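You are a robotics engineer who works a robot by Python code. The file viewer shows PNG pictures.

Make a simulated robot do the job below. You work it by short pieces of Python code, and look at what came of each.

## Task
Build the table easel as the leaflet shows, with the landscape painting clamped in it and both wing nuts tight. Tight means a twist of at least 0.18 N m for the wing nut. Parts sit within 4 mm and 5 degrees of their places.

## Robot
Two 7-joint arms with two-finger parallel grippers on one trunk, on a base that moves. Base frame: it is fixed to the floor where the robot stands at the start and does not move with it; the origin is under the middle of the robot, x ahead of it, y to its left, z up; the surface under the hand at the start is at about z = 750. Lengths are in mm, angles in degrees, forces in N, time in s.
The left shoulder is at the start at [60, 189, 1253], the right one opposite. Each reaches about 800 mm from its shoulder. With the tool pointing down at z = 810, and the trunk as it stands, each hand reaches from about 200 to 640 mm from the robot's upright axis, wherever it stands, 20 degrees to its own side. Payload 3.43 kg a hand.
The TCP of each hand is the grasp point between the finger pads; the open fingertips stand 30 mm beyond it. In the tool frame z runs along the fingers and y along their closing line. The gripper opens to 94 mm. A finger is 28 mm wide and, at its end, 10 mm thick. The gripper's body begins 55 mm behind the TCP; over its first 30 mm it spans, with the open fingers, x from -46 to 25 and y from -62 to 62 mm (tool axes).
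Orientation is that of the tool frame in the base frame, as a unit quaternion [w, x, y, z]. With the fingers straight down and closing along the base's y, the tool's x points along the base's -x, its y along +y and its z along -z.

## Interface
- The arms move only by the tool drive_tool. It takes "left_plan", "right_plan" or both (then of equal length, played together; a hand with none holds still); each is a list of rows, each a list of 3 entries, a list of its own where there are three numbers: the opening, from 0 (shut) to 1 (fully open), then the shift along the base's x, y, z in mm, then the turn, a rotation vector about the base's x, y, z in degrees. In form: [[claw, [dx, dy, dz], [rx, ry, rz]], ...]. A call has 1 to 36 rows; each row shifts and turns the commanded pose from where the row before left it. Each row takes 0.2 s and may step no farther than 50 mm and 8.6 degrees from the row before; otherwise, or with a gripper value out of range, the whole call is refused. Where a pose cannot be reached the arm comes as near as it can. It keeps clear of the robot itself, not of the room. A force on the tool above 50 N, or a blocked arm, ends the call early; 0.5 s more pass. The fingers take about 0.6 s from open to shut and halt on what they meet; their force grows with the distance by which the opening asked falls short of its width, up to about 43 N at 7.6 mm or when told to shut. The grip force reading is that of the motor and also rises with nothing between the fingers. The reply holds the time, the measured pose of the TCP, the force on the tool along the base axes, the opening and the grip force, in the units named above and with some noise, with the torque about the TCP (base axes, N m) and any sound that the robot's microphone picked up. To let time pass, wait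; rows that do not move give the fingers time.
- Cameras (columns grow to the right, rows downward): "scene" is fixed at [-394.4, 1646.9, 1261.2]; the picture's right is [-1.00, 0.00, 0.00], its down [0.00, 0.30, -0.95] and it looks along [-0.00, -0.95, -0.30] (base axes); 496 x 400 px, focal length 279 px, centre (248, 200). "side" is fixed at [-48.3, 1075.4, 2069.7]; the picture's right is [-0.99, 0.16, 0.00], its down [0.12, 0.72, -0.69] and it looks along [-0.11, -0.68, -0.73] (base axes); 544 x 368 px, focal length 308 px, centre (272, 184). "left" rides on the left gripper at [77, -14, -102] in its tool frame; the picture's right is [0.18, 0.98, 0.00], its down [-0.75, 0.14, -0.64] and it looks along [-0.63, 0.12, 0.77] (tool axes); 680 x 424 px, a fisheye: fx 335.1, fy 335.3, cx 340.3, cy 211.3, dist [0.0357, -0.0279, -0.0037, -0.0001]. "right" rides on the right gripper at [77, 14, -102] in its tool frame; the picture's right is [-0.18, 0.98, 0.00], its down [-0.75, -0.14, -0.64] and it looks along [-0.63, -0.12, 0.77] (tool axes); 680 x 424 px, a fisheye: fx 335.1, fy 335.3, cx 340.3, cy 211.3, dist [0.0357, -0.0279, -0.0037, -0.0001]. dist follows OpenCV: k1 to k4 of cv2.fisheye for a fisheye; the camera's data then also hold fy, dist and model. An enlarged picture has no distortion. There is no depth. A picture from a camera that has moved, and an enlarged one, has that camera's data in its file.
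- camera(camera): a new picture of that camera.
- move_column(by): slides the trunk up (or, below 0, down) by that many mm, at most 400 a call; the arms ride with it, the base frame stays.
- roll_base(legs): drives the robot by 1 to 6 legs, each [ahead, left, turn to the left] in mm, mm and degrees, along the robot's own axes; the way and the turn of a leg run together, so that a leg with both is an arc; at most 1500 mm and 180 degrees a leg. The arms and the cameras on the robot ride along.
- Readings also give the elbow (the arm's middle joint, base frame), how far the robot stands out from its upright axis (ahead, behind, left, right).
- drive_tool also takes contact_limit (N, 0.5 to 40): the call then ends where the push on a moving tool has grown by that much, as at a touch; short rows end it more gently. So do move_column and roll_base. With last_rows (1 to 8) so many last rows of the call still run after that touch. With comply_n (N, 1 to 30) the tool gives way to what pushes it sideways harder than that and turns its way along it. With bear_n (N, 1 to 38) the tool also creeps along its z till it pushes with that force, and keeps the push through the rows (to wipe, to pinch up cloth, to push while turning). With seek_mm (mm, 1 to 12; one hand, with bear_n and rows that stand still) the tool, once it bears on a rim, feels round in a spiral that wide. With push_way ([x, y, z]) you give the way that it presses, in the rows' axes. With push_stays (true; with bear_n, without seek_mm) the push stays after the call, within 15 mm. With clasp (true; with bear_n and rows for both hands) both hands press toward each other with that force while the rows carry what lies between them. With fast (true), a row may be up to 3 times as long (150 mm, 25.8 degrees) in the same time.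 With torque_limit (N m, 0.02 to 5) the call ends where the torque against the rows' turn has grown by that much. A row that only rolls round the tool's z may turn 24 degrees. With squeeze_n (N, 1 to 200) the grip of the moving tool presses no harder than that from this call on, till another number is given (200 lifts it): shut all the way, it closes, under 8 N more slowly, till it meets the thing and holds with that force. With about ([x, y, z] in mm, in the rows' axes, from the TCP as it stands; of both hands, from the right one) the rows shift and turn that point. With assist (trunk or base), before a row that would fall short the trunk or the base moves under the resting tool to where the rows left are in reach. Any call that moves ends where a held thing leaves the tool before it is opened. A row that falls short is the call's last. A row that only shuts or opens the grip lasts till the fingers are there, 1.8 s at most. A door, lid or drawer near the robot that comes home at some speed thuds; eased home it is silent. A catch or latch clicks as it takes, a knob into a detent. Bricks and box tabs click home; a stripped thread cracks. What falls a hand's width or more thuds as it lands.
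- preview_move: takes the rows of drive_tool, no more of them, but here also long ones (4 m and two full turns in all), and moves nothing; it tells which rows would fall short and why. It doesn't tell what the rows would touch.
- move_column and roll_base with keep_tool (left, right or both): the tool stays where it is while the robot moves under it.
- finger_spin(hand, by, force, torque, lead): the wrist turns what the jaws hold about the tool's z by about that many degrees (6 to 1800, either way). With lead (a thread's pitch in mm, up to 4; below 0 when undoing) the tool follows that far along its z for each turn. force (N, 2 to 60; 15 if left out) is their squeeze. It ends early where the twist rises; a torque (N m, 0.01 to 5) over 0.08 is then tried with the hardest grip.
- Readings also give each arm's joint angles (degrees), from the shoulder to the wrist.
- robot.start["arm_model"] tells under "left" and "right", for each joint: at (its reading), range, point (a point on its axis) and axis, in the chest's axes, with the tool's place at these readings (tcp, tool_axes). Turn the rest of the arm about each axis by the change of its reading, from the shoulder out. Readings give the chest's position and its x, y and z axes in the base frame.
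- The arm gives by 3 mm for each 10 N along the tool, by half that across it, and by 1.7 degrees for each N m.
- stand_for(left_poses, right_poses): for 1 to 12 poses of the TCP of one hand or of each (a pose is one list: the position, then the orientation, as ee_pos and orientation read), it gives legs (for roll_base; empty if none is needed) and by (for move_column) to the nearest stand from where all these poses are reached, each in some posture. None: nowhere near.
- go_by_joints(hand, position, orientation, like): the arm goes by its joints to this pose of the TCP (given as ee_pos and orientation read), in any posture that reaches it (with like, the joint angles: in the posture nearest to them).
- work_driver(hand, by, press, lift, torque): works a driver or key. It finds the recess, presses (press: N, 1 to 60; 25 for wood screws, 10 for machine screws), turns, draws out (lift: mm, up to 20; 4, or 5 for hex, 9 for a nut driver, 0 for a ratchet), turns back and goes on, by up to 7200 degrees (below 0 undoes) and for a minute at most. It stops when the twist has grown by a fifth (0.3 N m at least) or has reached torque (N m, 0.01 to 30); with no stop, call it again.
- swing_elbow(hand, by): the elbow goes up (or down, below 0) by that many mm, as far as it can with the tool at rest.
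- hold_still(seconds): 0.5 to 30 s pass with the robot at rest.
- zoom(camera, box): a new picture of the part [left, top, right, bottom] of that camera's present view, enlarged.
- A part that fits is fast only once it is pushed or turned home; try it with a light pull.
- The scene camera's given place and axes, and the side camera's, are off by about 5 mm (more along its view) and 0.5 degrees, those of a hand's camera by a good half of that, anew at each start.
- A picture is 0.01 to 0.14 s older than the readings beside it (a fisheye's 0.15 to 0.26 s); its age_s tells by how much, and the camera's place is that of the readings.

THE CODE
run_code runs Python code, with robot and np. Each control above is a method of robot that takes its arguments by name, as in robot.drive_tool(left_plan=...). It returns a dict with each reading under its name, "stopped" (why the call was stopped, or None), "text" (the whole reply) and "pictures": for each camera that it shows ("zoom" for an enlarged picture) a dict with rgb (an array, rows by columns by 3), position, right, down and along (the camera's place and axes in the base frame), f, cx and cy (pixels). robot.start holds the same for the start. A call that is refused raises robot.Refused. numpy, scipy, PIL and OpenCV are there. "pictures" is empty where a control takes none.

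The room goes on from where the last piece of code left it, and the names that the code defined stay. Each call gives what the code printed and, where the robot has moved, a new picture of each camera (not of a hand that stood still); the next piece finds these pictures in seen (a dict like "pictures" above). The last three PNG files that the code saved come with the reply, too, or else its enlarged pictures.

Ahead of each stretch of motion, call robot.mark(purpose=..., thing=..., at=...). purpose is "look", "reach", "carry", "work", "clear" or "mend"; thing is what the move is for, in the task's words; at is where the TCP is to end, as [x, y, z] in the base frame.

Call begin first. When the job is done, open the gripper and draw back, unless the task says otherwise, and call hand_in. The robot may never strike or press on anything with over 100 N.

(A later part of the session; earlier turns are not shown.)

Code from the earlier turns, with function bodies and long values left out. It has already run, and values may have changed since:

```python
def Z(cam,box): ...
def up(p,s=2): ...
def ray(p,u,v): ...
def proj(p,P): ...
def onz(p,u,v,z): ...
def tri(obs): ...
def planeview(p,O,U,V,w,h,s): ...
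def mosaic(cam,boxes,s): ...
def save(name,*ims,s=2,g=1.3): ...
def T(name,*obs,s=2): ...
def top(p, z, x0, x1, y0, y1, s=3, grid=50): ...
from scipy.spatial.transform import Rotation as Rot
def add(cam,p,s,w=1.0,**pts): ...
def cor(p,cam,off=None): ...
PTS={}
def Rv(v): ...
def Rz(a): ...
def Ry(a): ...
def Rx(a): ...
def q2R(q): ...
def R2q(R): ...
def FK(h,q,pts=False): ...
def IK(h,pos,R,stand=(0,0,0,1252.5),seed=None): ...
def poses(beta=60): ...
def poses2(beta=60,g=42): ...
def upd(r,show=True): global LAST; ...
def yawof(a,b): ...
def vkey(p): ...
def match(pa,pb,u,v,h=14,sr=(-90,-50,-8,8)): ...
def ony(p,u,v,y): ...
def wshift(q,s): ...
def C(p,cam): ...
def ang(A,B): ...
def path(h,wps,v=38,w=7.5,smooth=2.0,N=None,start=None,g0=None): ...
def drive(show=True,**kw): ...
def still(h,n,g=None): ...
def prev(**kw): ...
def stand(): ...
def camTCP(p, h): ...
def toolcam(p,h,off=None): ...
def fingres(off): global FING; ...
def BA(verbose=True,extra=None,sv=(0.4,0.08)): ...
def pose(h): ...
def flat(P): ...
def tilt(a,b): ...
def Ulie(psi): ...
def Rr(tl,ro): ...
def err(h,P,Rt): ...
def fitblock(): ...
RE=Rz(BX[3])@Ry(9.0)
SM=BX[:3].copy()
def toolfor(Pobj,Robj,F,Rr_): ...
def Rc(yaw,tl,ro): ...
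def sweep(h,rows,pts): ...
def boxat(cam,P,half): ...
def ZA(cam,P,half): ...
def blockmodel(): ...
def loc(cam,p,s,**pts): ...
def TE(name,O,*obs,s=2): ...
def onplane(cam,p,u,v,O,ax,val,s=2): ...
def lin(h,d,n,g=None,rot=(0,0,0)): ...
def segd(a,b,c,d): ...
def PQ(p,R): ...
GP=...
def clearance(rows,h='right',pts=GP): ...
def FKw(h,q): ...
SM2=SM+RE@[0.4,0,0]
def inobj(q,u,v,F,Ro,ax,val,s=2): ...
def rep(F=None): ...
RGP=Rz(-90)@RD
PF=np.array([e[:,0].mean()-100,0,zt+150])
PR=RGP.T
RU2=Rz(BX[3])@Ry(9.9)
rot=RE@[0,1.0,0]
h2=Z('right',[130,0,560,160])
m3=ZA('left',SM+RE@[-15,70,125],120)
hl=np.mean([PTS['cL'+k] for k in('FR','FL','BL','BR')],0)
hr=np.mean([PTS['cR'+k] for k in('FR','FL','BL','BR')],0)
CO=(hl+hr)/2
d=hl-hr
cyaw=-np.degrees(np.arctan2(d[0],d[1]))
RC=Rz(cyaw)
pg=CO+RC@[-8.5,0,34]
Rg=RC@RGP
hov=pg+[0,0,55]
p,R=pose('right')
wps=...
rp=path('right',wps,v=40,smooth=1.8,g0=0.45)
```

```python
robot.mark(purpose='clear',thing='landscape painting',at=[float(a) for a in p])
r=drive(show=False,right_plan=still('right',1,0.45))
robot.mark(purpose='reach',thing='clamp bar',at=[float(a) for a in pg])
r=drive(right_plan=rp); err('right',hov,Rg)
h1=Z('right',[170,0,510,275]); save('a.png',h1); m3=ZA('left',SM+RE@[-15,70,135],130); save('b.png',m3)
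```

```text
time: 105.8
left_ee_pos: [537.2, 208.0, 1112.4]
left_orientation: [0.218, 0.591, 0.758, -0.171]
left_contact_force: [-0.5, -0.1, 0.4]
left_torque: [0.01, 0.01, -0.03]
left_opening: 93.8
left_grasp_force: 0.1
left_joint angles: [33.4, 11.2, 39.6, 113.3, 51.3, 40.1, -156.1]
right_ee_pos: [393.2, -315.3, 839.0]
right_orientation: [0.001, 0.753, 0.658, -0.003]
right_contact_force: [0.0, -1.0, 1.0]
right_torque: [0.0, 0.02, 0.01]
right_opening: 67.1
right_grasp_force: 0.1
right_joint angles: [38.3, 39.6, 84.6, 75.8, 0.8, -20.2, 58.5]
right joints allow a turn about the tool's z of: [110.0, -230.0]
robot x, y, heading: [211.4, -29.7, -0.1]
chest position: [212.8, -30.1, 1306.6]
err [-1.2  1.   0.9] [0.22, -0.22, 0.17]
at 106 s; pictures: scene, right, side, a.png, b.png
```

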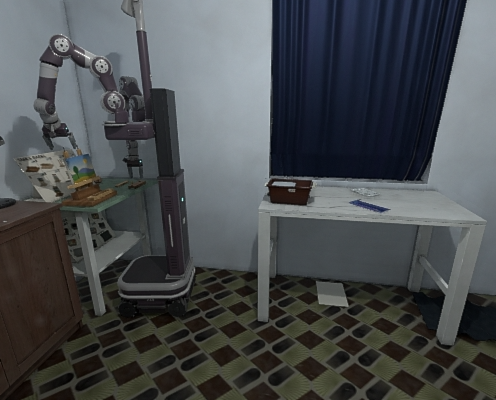

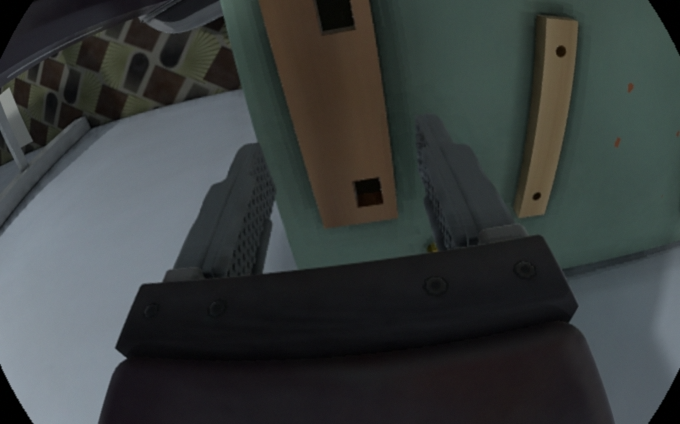

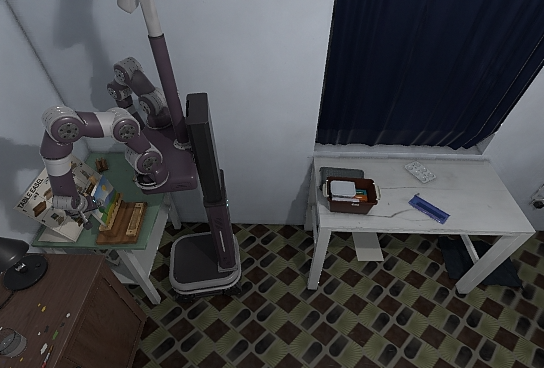

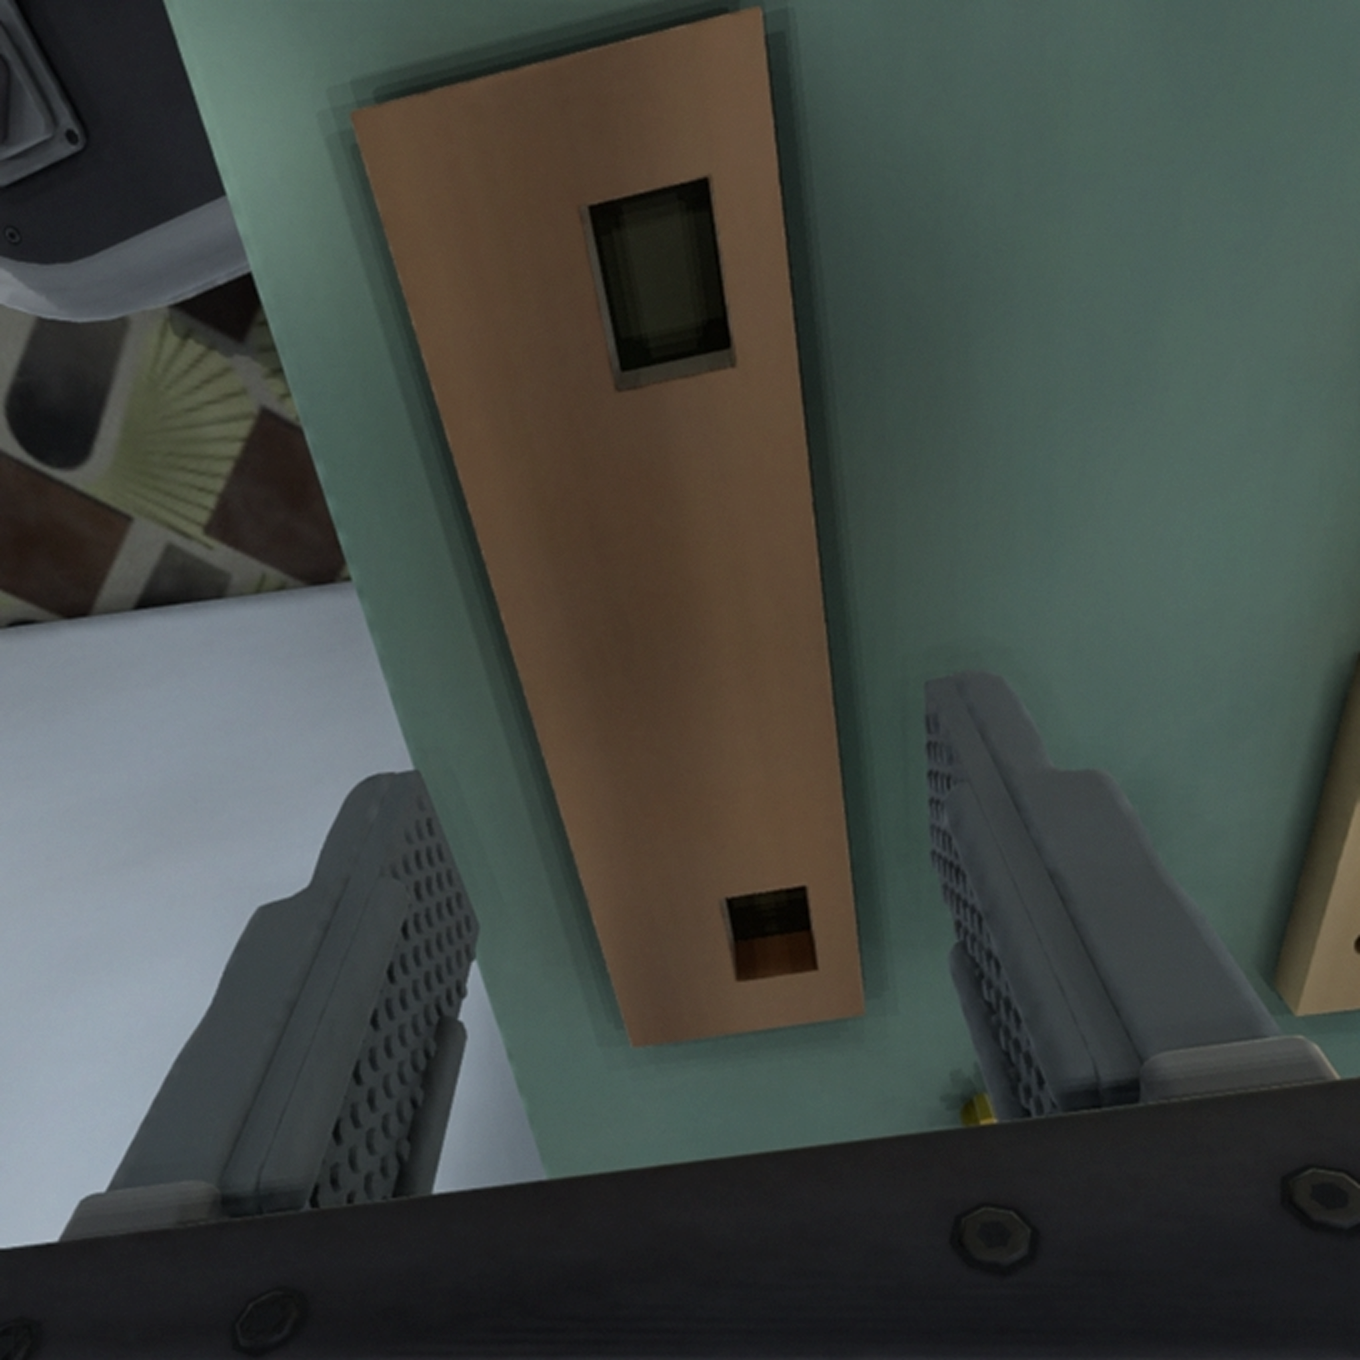

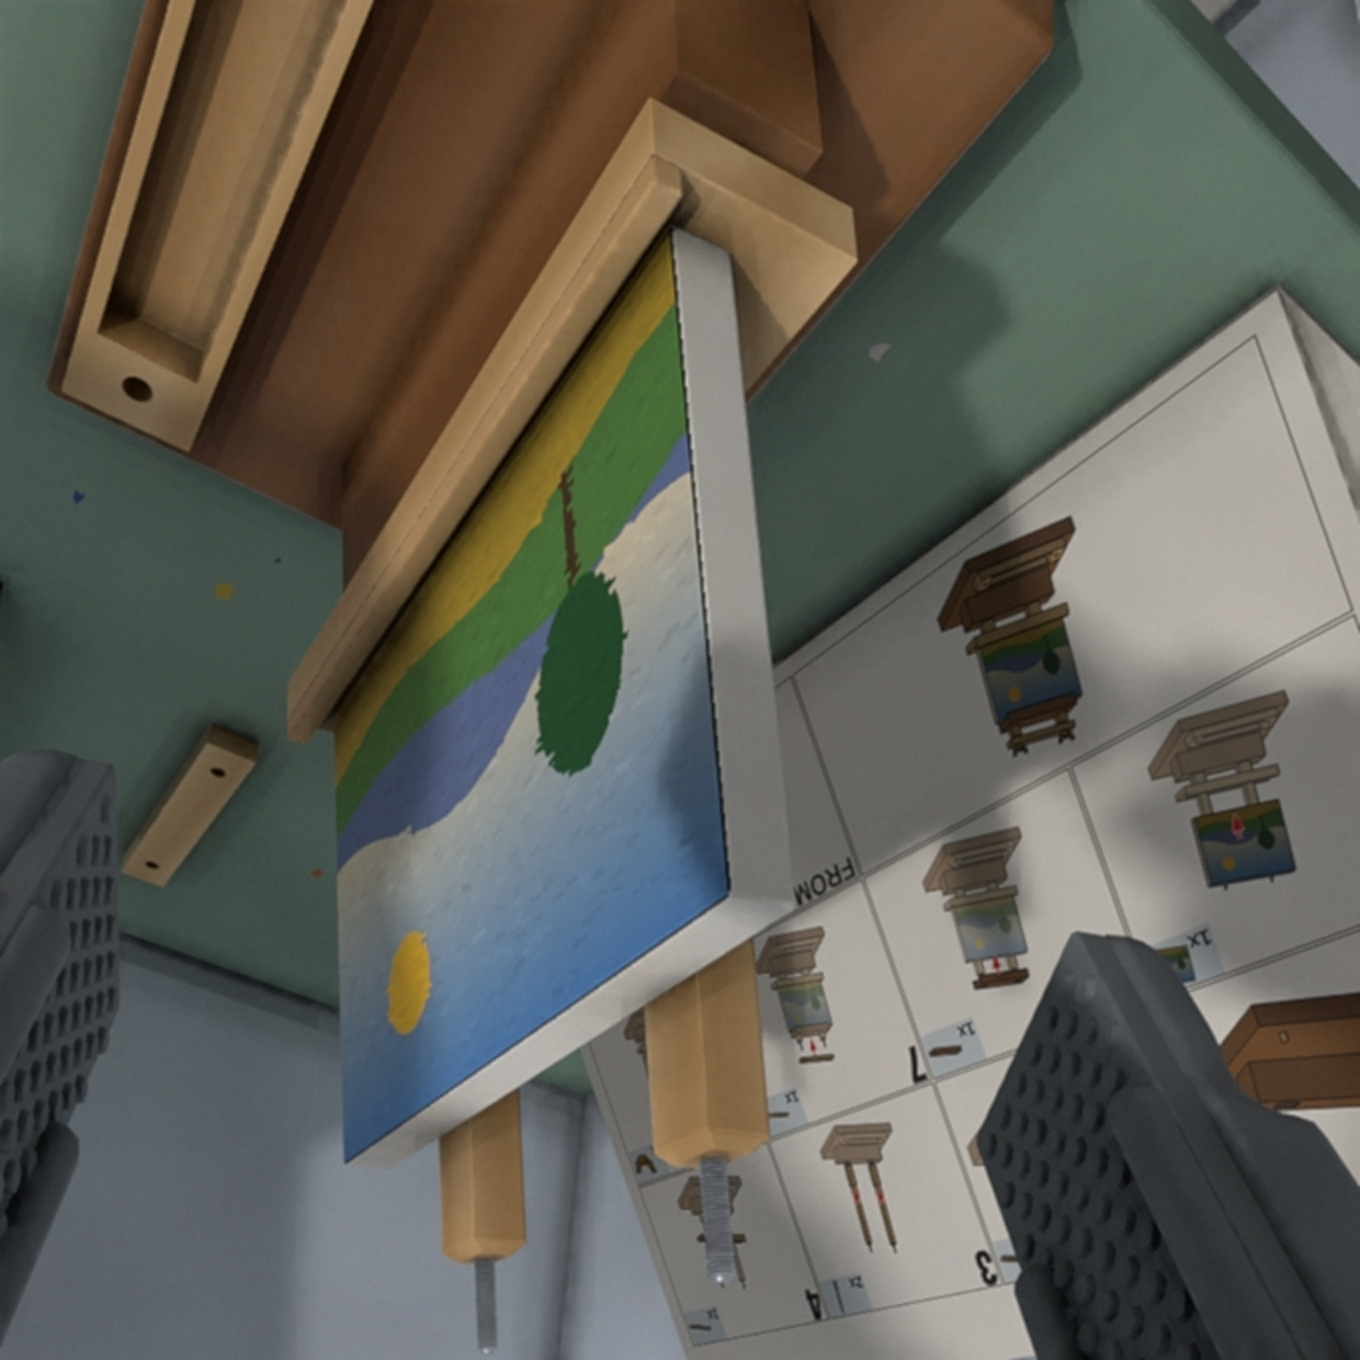

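```python
import inspect
c=cor(h1,'right')
for n,(u,v) in dict(FL=(353,114),BL=(762,8),BR=(864,1016),FR=(633,1047),l1=(579,208),l2=(710,175),l3=(736,367),l4=(615,391),r1=(720,899),r2=(807,885),r3=(818,970),r4=(737,982)).items():
    p=np.array(onz(c,u/2,v/2,771)); print(n,p.round(1),(RC.T@(p-CO)).round(1))
```

```text
FL [ 379.  -230.3  771. ] [-32.6  80.8  21. ]
BL [ 428.6 -236.7  771. ] [17.5 80.9 21. ]
BR [ 408.  -393.6  771. ] [ 17.3 -77.4  21. ]
FR [ 358.7 -386.7  771. ] [-32.5 -76.9  21. ]
l1 [ 401.6 -247.4  771. ] [-7.9 66.8 21. ]
l2 [ 418.4 -249.4  771. ] [ 9.  66.9 21. ]
l3 [ 415.7 -270.5  771. ] [ 9.  45.6 21. ]
l4 [ 398.8 -268.   771. ] [-8.1 45.9 21. ]
r1 [ 387.8 -355.3  771. ] [ -7.7 -42.   21. ]
r2 [ 404.5 -357.4  771. ] [  9.1 -42.   21. ]
r3 [ 401.7 -378.4  771. ] [  9.  -63.1  21. ]
r4 [ 385.1 -376.2  771. ] [ -7.6 -63.1  21. ]
at 106 s; pictures: none, as the robot has not moved
```

```python
CO=CO+RC@np.array([0.6,1.8,0])
pg=CO+RC@np.array([-8.2,0,34])
robot.mark(purpose='reach',thing='clamp bar',at=[float(a) for a in pg])
rows=path('right',[(pg,Rg,0.72)],v=18,smooth=1.5)
r=drive(right_plan=rows,contact_limit=None) if False else drive(right_plan=rows)
err('right',pg,Rg)
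h2=Z('right',[170,40,510,424]); save('a.png',h2)
```

```text
time: 107.2
left_ee_pos: [537.3, 207.9, 1112.4]
left_orientation: [0.218, 0.591, 0.758, -0.171]
left_contact_force: [0.3, 0.1, -0.2]
left_torque: [-0.01, 0.02, 0.02]
left_opening: 93.8
left_grasp_force: 0.0
left_joint angles: [33.4, 11.2, 39.6, 113.3, 51.3, 40.1, -156.1]
right_ee_pos: [392.5, -312.6, 786.6]
right_orientation: [0.0, 0.753, 0.658, 0.003]
right_contact_force: [0.4, -0.6, -0.6]
right_torque: [0.03, -0.02, -0.02]
right_opening: 67.1
right_grasp_force: 0.0
right_joint angles: [38.5, 55.2, 82.3, 62.9, -1.1, -20.4, 60.1]
right joints allow a turn about the tool's z of: [110.0, -230.0]
robot x, y, heading: [211.4, -29.7, -0.1]
chest position: [212.9, -30.3, 1306.6]
err [ 1.5  0.1 -0.9] [-0.37, 0.11, 0.15]
at 107 s; pictures: scene, right, side, a.png
```

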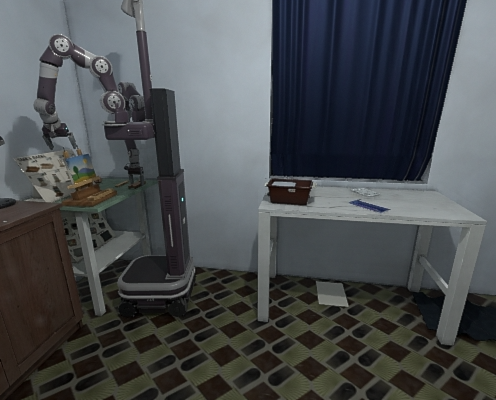

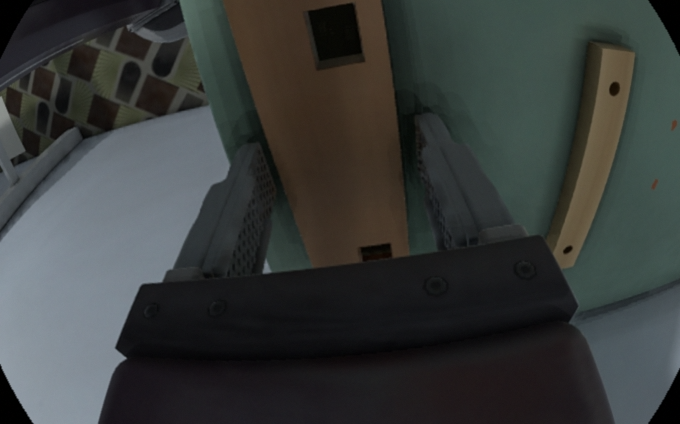

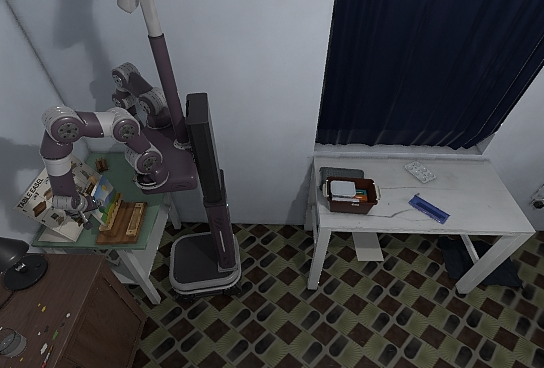

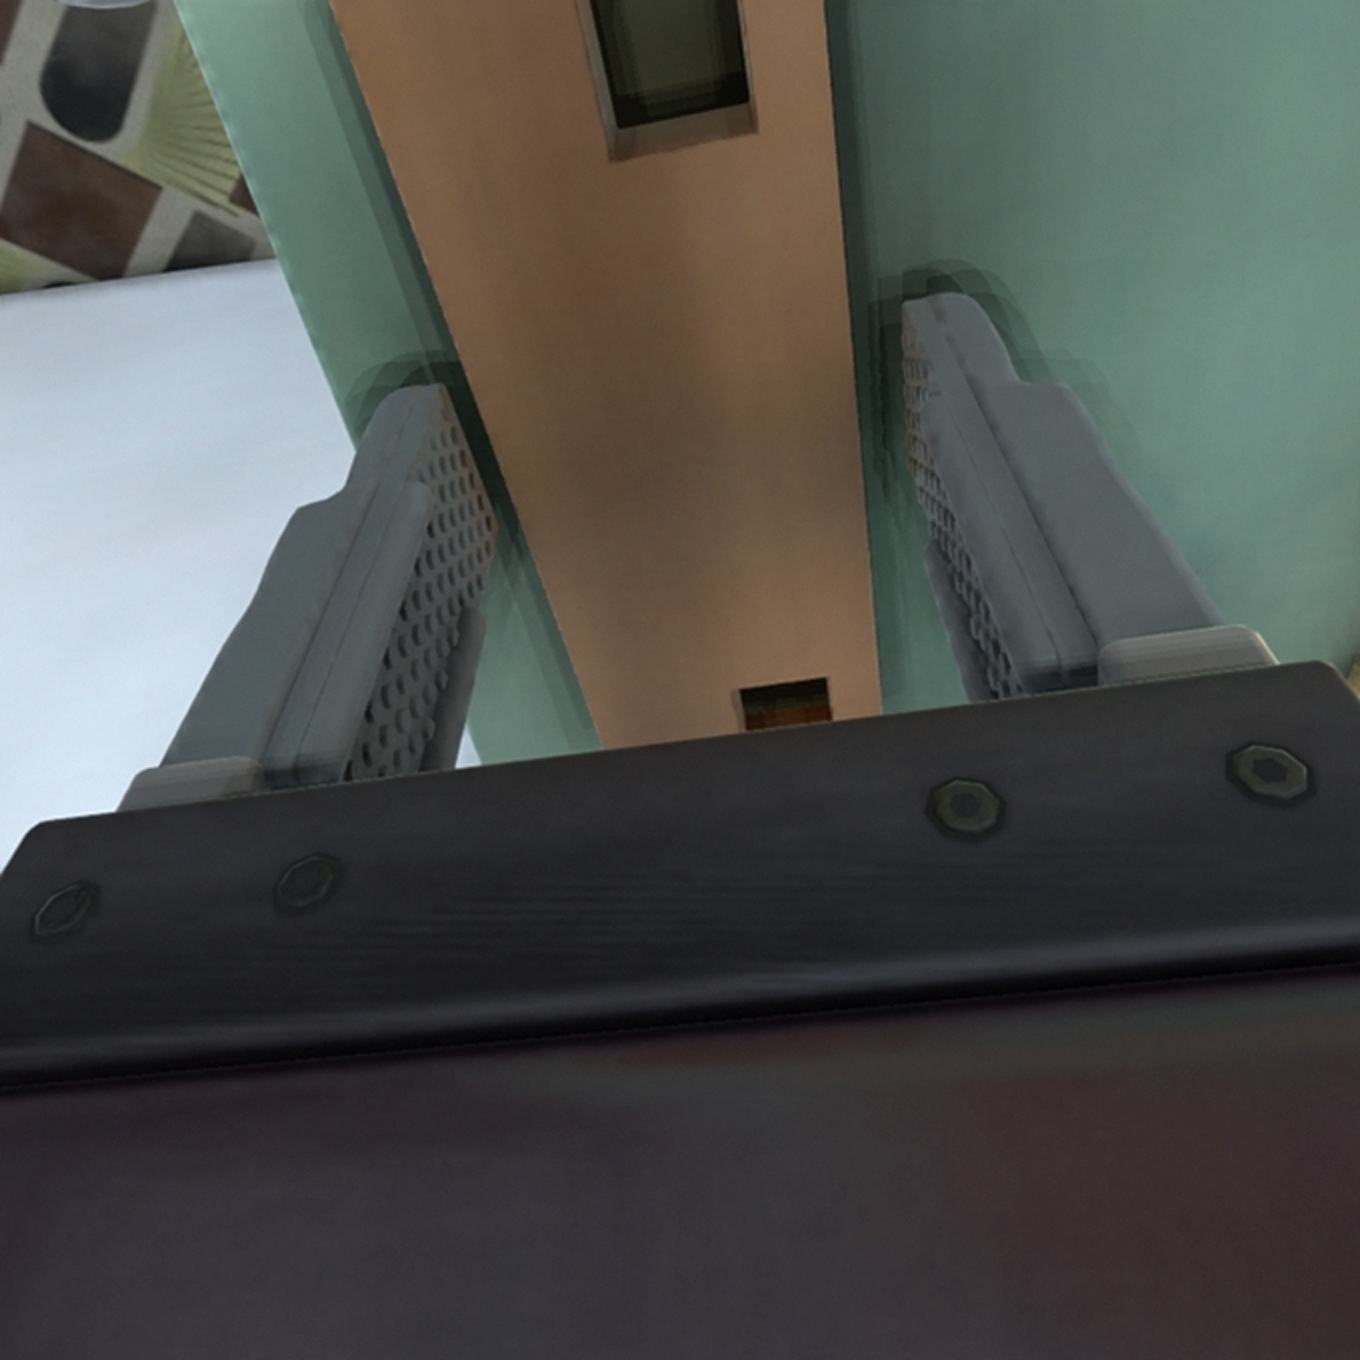

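```python
rows=[[0.6,[0.5,0,-2.0],[0,0,0]],[0.0,[0,0,0],[0,0,0]]]+still('right',2,0.0)
r=drive(right_plan=rows,squeeze_n=35)
p,R=err('right',pg,Rg)
h2=Z('right',[170,0,510,275]); save('a.png',h2)
```

```text
time: 108.5
left_ee_pos: [537.3, 207.9, 1112.5]
left_orientation: [0.218, 0.591, 0.758, -0.171]
left_contact_force: [0.5, 0.1, -0.6]
left_mean force: [-0.21, -0.25, 0.08]
left_torque: [0.02, -0.01, 0.01]
left_opening: 93.8
left_grasp_force: 0.1
left_joint angles: [33.4, 11.2, 39.6, 113.3, 51.3, 40.1, -156.1]
right_ee_pos: [392.3, -312.4, 782.8]
right_orientation: [-0.001, 0.753, 0.658, 0.002]
right_contact_force: [0.7, 0.4, -0.1]
right_mean force: [0.18, 0.16, -0.38]
right_torque: [0.01, -0.01, 0.0]
right_opening: 50.4
right_grasp_force: 35.2
right_joint angles: [38.3, 55.9, 82.0, 62.3, -0.7, -20.1, 60.1]
right joints allow a turn about the tool's z of: [110.0, -230.0]
robot x, y, heading: [211.4, -29.7, -0.1]
chest position: [212.8, -30.3, 1306.5]
err [ 1.8 -0.2  2.2] [-0.35, -0.01, 0.22]
at 109 s; pictures: scene, right, side, a.png
```

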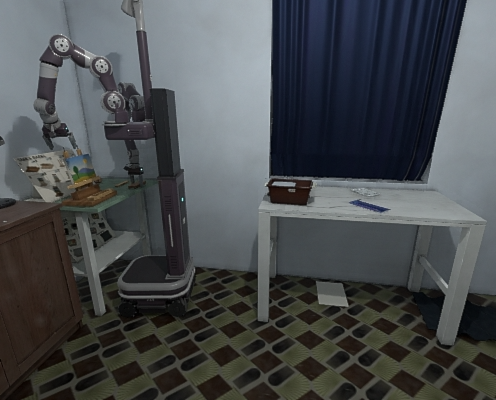

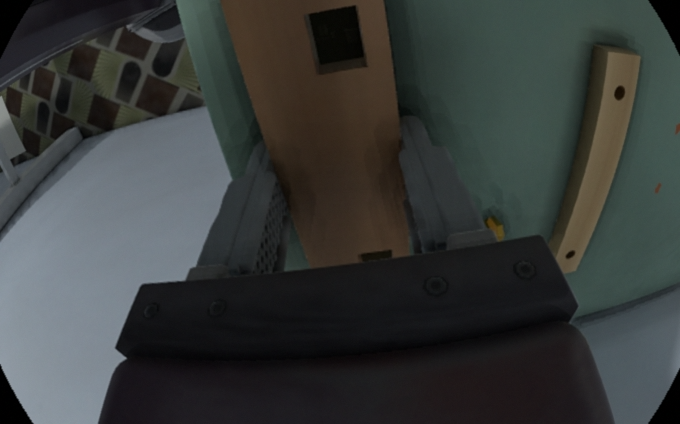

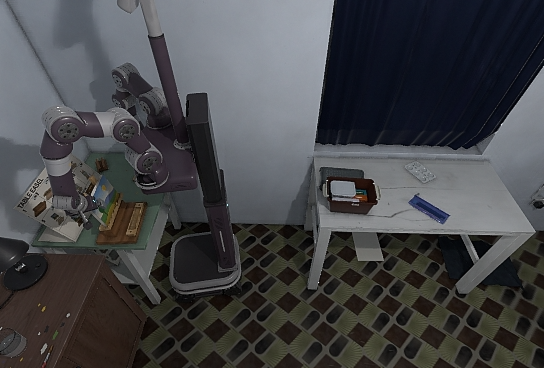

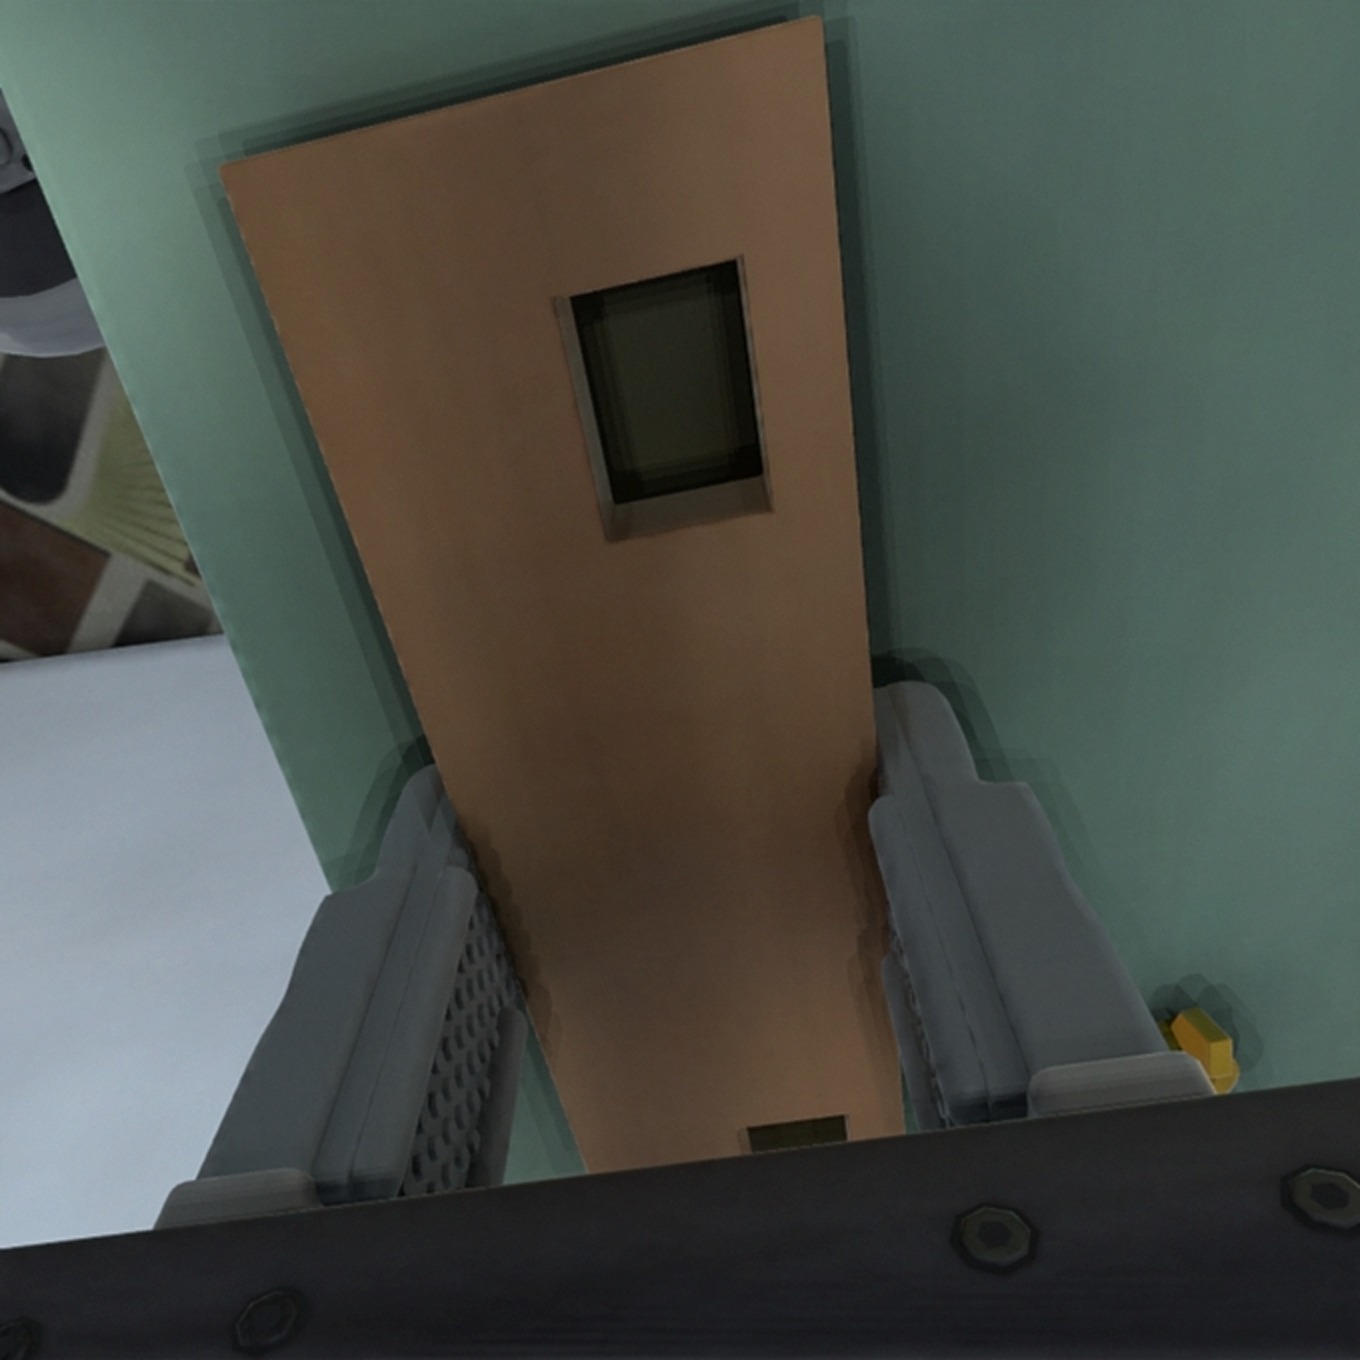

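```python
q=toolcam(h2,'right')
p,R=pose('right'); print(p, q['position'])
pts=dict(FL=(220,167),BL=(822,16),l1=(552,297),l2=(742,256),l3=(773,511),l4=(609,543),r1=(737,1128),r2=(848,1114),F2=(590,1172),B2=(905,1133))
for zt in (11,12,13):
    print(zt,{n:np.round(inobj(q,u,v,np.zeros(3),np.eye(3),2,zt)[:2],1).tolist() for n,(u,v) in pts.items()})
print(R.T@(CO-p), np.degrees(Rot.from_matrix(R.T@RC@(RGP)).as_rotvec()) , RGP)
print(GP)
```

```text
[ 391.7 -311.6  781.8] [ 74.6  12.6 -99.8]
11 {'FL': [78.2, -24.8], 'BL': [78.3, 25.1], 'l1': [64.5, -0.2], 'l2': [64.3, 16.8], 'l3': [43.1, 16.8], 'l4': [43.2, 0.1], 'r1': [-44.6, -0.1], 'r2': [-44.8, 16.9], 'F2': [-50.3, -24.7], 'B2': [-50.7, 25.2]}
12 {'FL': [78.3, -25.1], 'BL': [78.3, 25.2], 'l1': [64.4, -0.3], 'l2': [64.2, 16.8], 'l3': [42.9, 16.8], 'l4': [42.9, -0.0], 'r1': [-45.7, -0.2], 'r2': [-45.8, 16.9], 'F2': [-51.4, -25.1], 'B2': [-51.8, 25.3]}
13 {'FL': [78.3, -25.5], 'BL': [78.4, 25.3], 'l1': [64.3, -0.4], 'l2': [64.1, 16.9], 'l3': [42.6, 16.8], 'l4': [42.6, -0.2], 'r1': [-46.8, -0.4], 'r2': [-46.9, 17.0], 'F2': [-52.5, -25.4], 'B2': [-52.9, 25.5]}
[-0.1 10.1 31.8] [-0.1 -0.3 -0.2] [[-0.  1.  0.]
 [ 1.  0.  0.]
 [ 0.  0. -1.]]
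[[-14, -42, 30], [-14, 42, 30], [14, -42, 30], [14, 42, 30], [-46, -62, -55], [-46, 62, -55], [25, -62, -55], [25, 62, -55], [-50, -20, -110], [-50, 20, -110], [57, -6, -120], [57, -6, -84], [57, 34, -120], [57, 34, -84], [97, -6, -120], [97, -6, -84], [97, 34, -120], [97, 34, -84]]
at 109 s; pictures: none, as the robot has not moved
```

```python
FC=np.array([-1.4,8.35,32.5]); RinC=RGP.T
Ph,Rh=toolfor(SM2+RU2@np.array([0,0,264]),RU2,FC,RinC)
print(Ph, RE.T@(Ph-SM))
p,R=pose('right')
CP=[list(FC+RinC@np.array([x,y,z])) for x in(-33.5,17) for y in(-80,-40,0,40,80) for z in(0,21)]
wps=[(p+[0,0,40],None,0,22),(np.array([470,-250,1010]),None,0,42),(Ph+np.array([-45,-110,30]),Rh,0,42),(Ph+RU2@np.array([0,-10,12]),Rh,0,32),(Ph,Rh,0,10)]
rows=path('right',wps,smooth=2.5)
print(len(rows)); print(robot.preview_move(right_plan=rows)['text'])
print(clearance(rows,pts=CP)); print(clearance(rows))
pl,Rl=pose('left'); LP=np.array([pl+Rl@np.array(a)*[1,-1,1] for a in GP]+[pl+Rl@np.array([0,y,30]) for y in(-57,57)]); print(LP.round())
S_=sweep('right',rows,CP+GP).reshape(len(rows),-1,3)
print([round(np.linalg.norm(s[:,None]-LP[None],axis=2).min()) for s in S_])
# painting clearance
def clpaint(S_):
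    out=[]
    for s in S_:
        e=(s-SM)@RE; dd=np.maximum(np.abs(e-[-13,0,117])-[10,100,76],0); out.append(round(np.linalg.norm(dd,axis=1).min()))
    return out
print(clpaint(S_))
```

```text
[ 618.7    9.9 1118.1] [ -3.3   1.4 296.6]
20
every row is in reach
[189, 189, 184, 174, 160, 155, 161, 144, 119, 89, 59, 31, 19, 26, 29, 24, 21, 19, 17, 16]
[179, 182, 186, 192, 185, 169, 153, 133, 110, 92, 91, 83, 55, 37, 31, 32, 36, 43, 45, 43]
[[ 502.  244. 1094.]
 [ 583.  224. 1093.]
 [ 496.  221. 1079.]
 [ 577.  201. 1078.]
 [ 478.  231. 1183.]
 [ 598.  201. 1182.]
 [ 464.  173. 1145.]
 [ 584.  143. 1145.]
 [ 513.  196. 1231.]
 [ 552.  187. 1231.]
 [ 503.  100. 1183.]
 [ 508.  118. 1152.]
 [ 542.   90. 1183.]
 [ 546.  109. 1152.]
 [ 495.   67. 1162.]
 [ 499.   85. 1131.]
 [ 534.   57. 1162.]
 [ 538.   76. 1131.]
 [ 484.  178. 1086.]
 [ 595.  205. 1086.]]
[384, 377, 360, 334, 302, 272, 245, 219, 192, 163, 134, 114, 103, 77, 62, 56, 59, 51, 47, 46]
[175, 176, 172, 163, 147, 132, 118, 106, 81, 52, 34, 52, 75, 88, 90, 88, 84, 78, 73, 72]
at 109 s; pictures: scene, side
```

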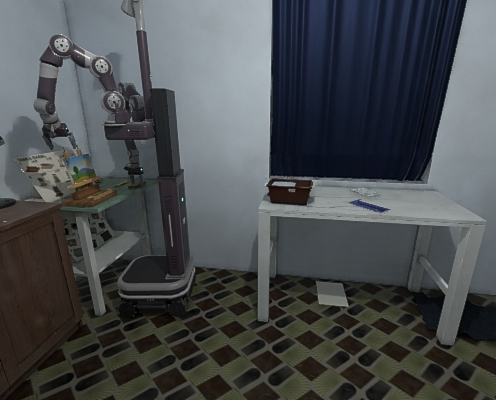

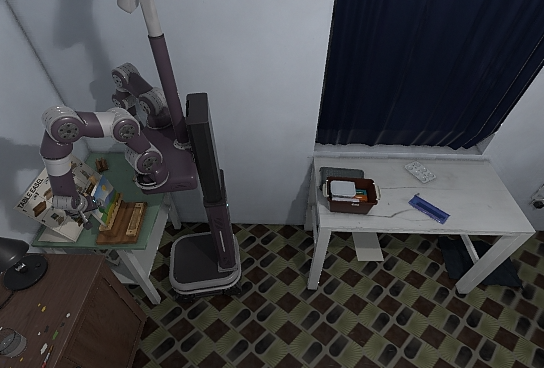

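```python
LP=np.array([pl+Rl@(np.array(a)*[1,-1,1]) for a in GP]+[pl+Rl@np.array([0,y,30]) for y in(-57,57)]); print(LP.round())
wps=[(p+[0,0,40],None,0,22),(np.array([465,-255,1020]),None,0,42),(Ph+np.array([-50,-120,35]),Rh,0,42),(Ph+RU2@np.array([0,-10,12]),Rh,0,32),(Ph,Rh,0,10)]
rows=path('right',wps,smooth=2.5)
print(len(rows)); print(robot.preview_move(right_plan=rows)['text'])
print(clearance(rows,pts=CP)); print(clearance(rows))
S_=sweep('right',rows,CP+GP).reshape(len(rows),-1,3)
print([round(np.linalg.norm(s[:,None]-LP[None],axis=2).min()) for s in S_])
print(clpaint(S_))
```

```text
[[ 583.  190. 1093.]
 [ 502.  170. 1094.]
 [ 577.  213. 1078.]
 [ 496.  193. 1079.]
 [ 598.  213. 1182.]
 [ 478.  183. 1183.]
 [ 584.  271. 1145.]
 [ 464.  241. 1145.]
 [ 552.  227. 1231.]
 [ 513.  218. 1231.]
 [ 515.  317. 1183.]
 [ 519.  299. 1152.]
 [ 476.  307. 1183.]
 [ 480.  289. 1152.]
 [ 506.  350. 1162.]
 [ 511.  331. 1131.]
 [ 468.  340. 1162.]
 [ 472.  322. 1131.]
 [ 484.  178. 1086.]
 [ 595.  205. 1086.]]
21
every row is in reach
[189, 189, 185, 177, 166, 161, 166, 159, 137, 110, 81, 52, 27, 28, 32, 29, 25, 21, 19, 17, 16]
[179, 182, 186, 193, 191, 177, 164, 148, 128, 110, 100, 105, 76, 54, 38, 32, 33, 36, 43, 45, 43]
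[437, 432, 420, 403, 383, 365, 349, 335, 316, 295, 275, 254, 229, 206, 184, 163, 140, 119, 106, 101, 100]
[175, 176, 173, 166, 153, 140, 127, 121, 100, 73, 48, 50, 72, 88, 95, 92, 88, 83, 77, 73, 72]
at 109 s; pictures: scene, side
```

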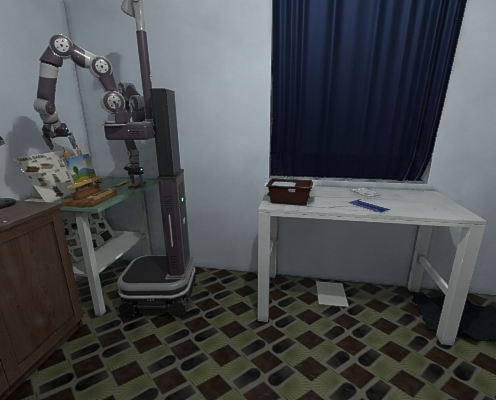

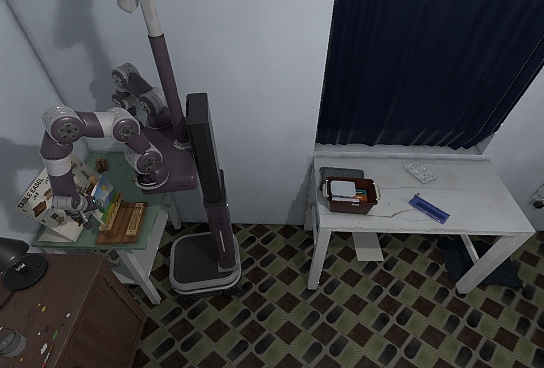

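```python
Ph,Rh=toolfor(SM2+RU2@np.array([0,0,256]),RU2,FC,RinC)
p,R=pose('right')
wps=[(p+[0,0,40],None,0,22),(np.array([465,-255,1020]),None,0,42),(Ph+np.array([-50,-120,43]),Rh,0,42),(Ph+RU2@np.array([0,-5,20]),Rh,0,32),(Ph,Rh,0,10)]
rows=path('right',wps,smooth=2.5)
print(len(rows),clearance(rows,pts=CP)); t=robot.preview_move(right_plan=rows)['text']; print(t)
assert 'every row' in t
robot.mark(purpose='carry',thing='clamp bar',at=[float(a) for a in toolfor(SM2+RU2@np.array([0,0,185]),RU2,FC,RinC)[0]])
r=drive(right_plan=rows)
err('right',Ph,Rh); rep(FC)
h3=Z('right',[170,0,510,275]); l3=ZA('left',SM2+RU2@np.array([0,0,245]),110)
save('a.png',h3); save('b.png',l3)
```

```text
21 [189, 189, 185, 176, 164, 161, 168, 154, 130, 101, 70, 41, 26, 32, 31, 27, 23, 19, 16, 14, 14]
every row is in reach
time: 113.7
left_ee_pos: [536.2, 210.2, 1111.1]
left_orientation: [0.218, 0.59, 0.758, -0.172]
left_contact_force: [0.6, -0.8, -0.5]
left_torque: [-0.01, -0.02, 0.0]
left_opening: 93.8
left_grasp_force: 0.2
left_joint angles: [33.5, 9.6, 44.5, 110.1, 51.3, 40.1, -156.2]
right_ee_pos: [618.1, 10.0, 1111.1]
right_orientation: [-0.061, 0.742, 0.666, -0.057]
right_contact_force: [0.0, -0.3, -1.7]
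right_torque: [0.0, -0.01, 0.0]
right_opening: 50.4
right_grasp_force: 35.6
right_joint angles: [-30.7, 31.0, 30.2, 78.0, 7.3, 48.8, 121.7]
right joints allow a turn about the tool's z of: [50.0, -290.0]
robot x, y, heading: [211.4, -29.7, -0.1]
chest position: [214.0, -29.0, 1313.8]
err [-0.2  0.   0.6] [0.33, 0.13, -0.16]
obj [  4.8  -0.2 255.5] F [ 0.3 -0.3 -1.7] T(Ncm) [ 0.1 -1.   0. ]
at 114 s; pictures: scene, right, side, a.png, b.png
```

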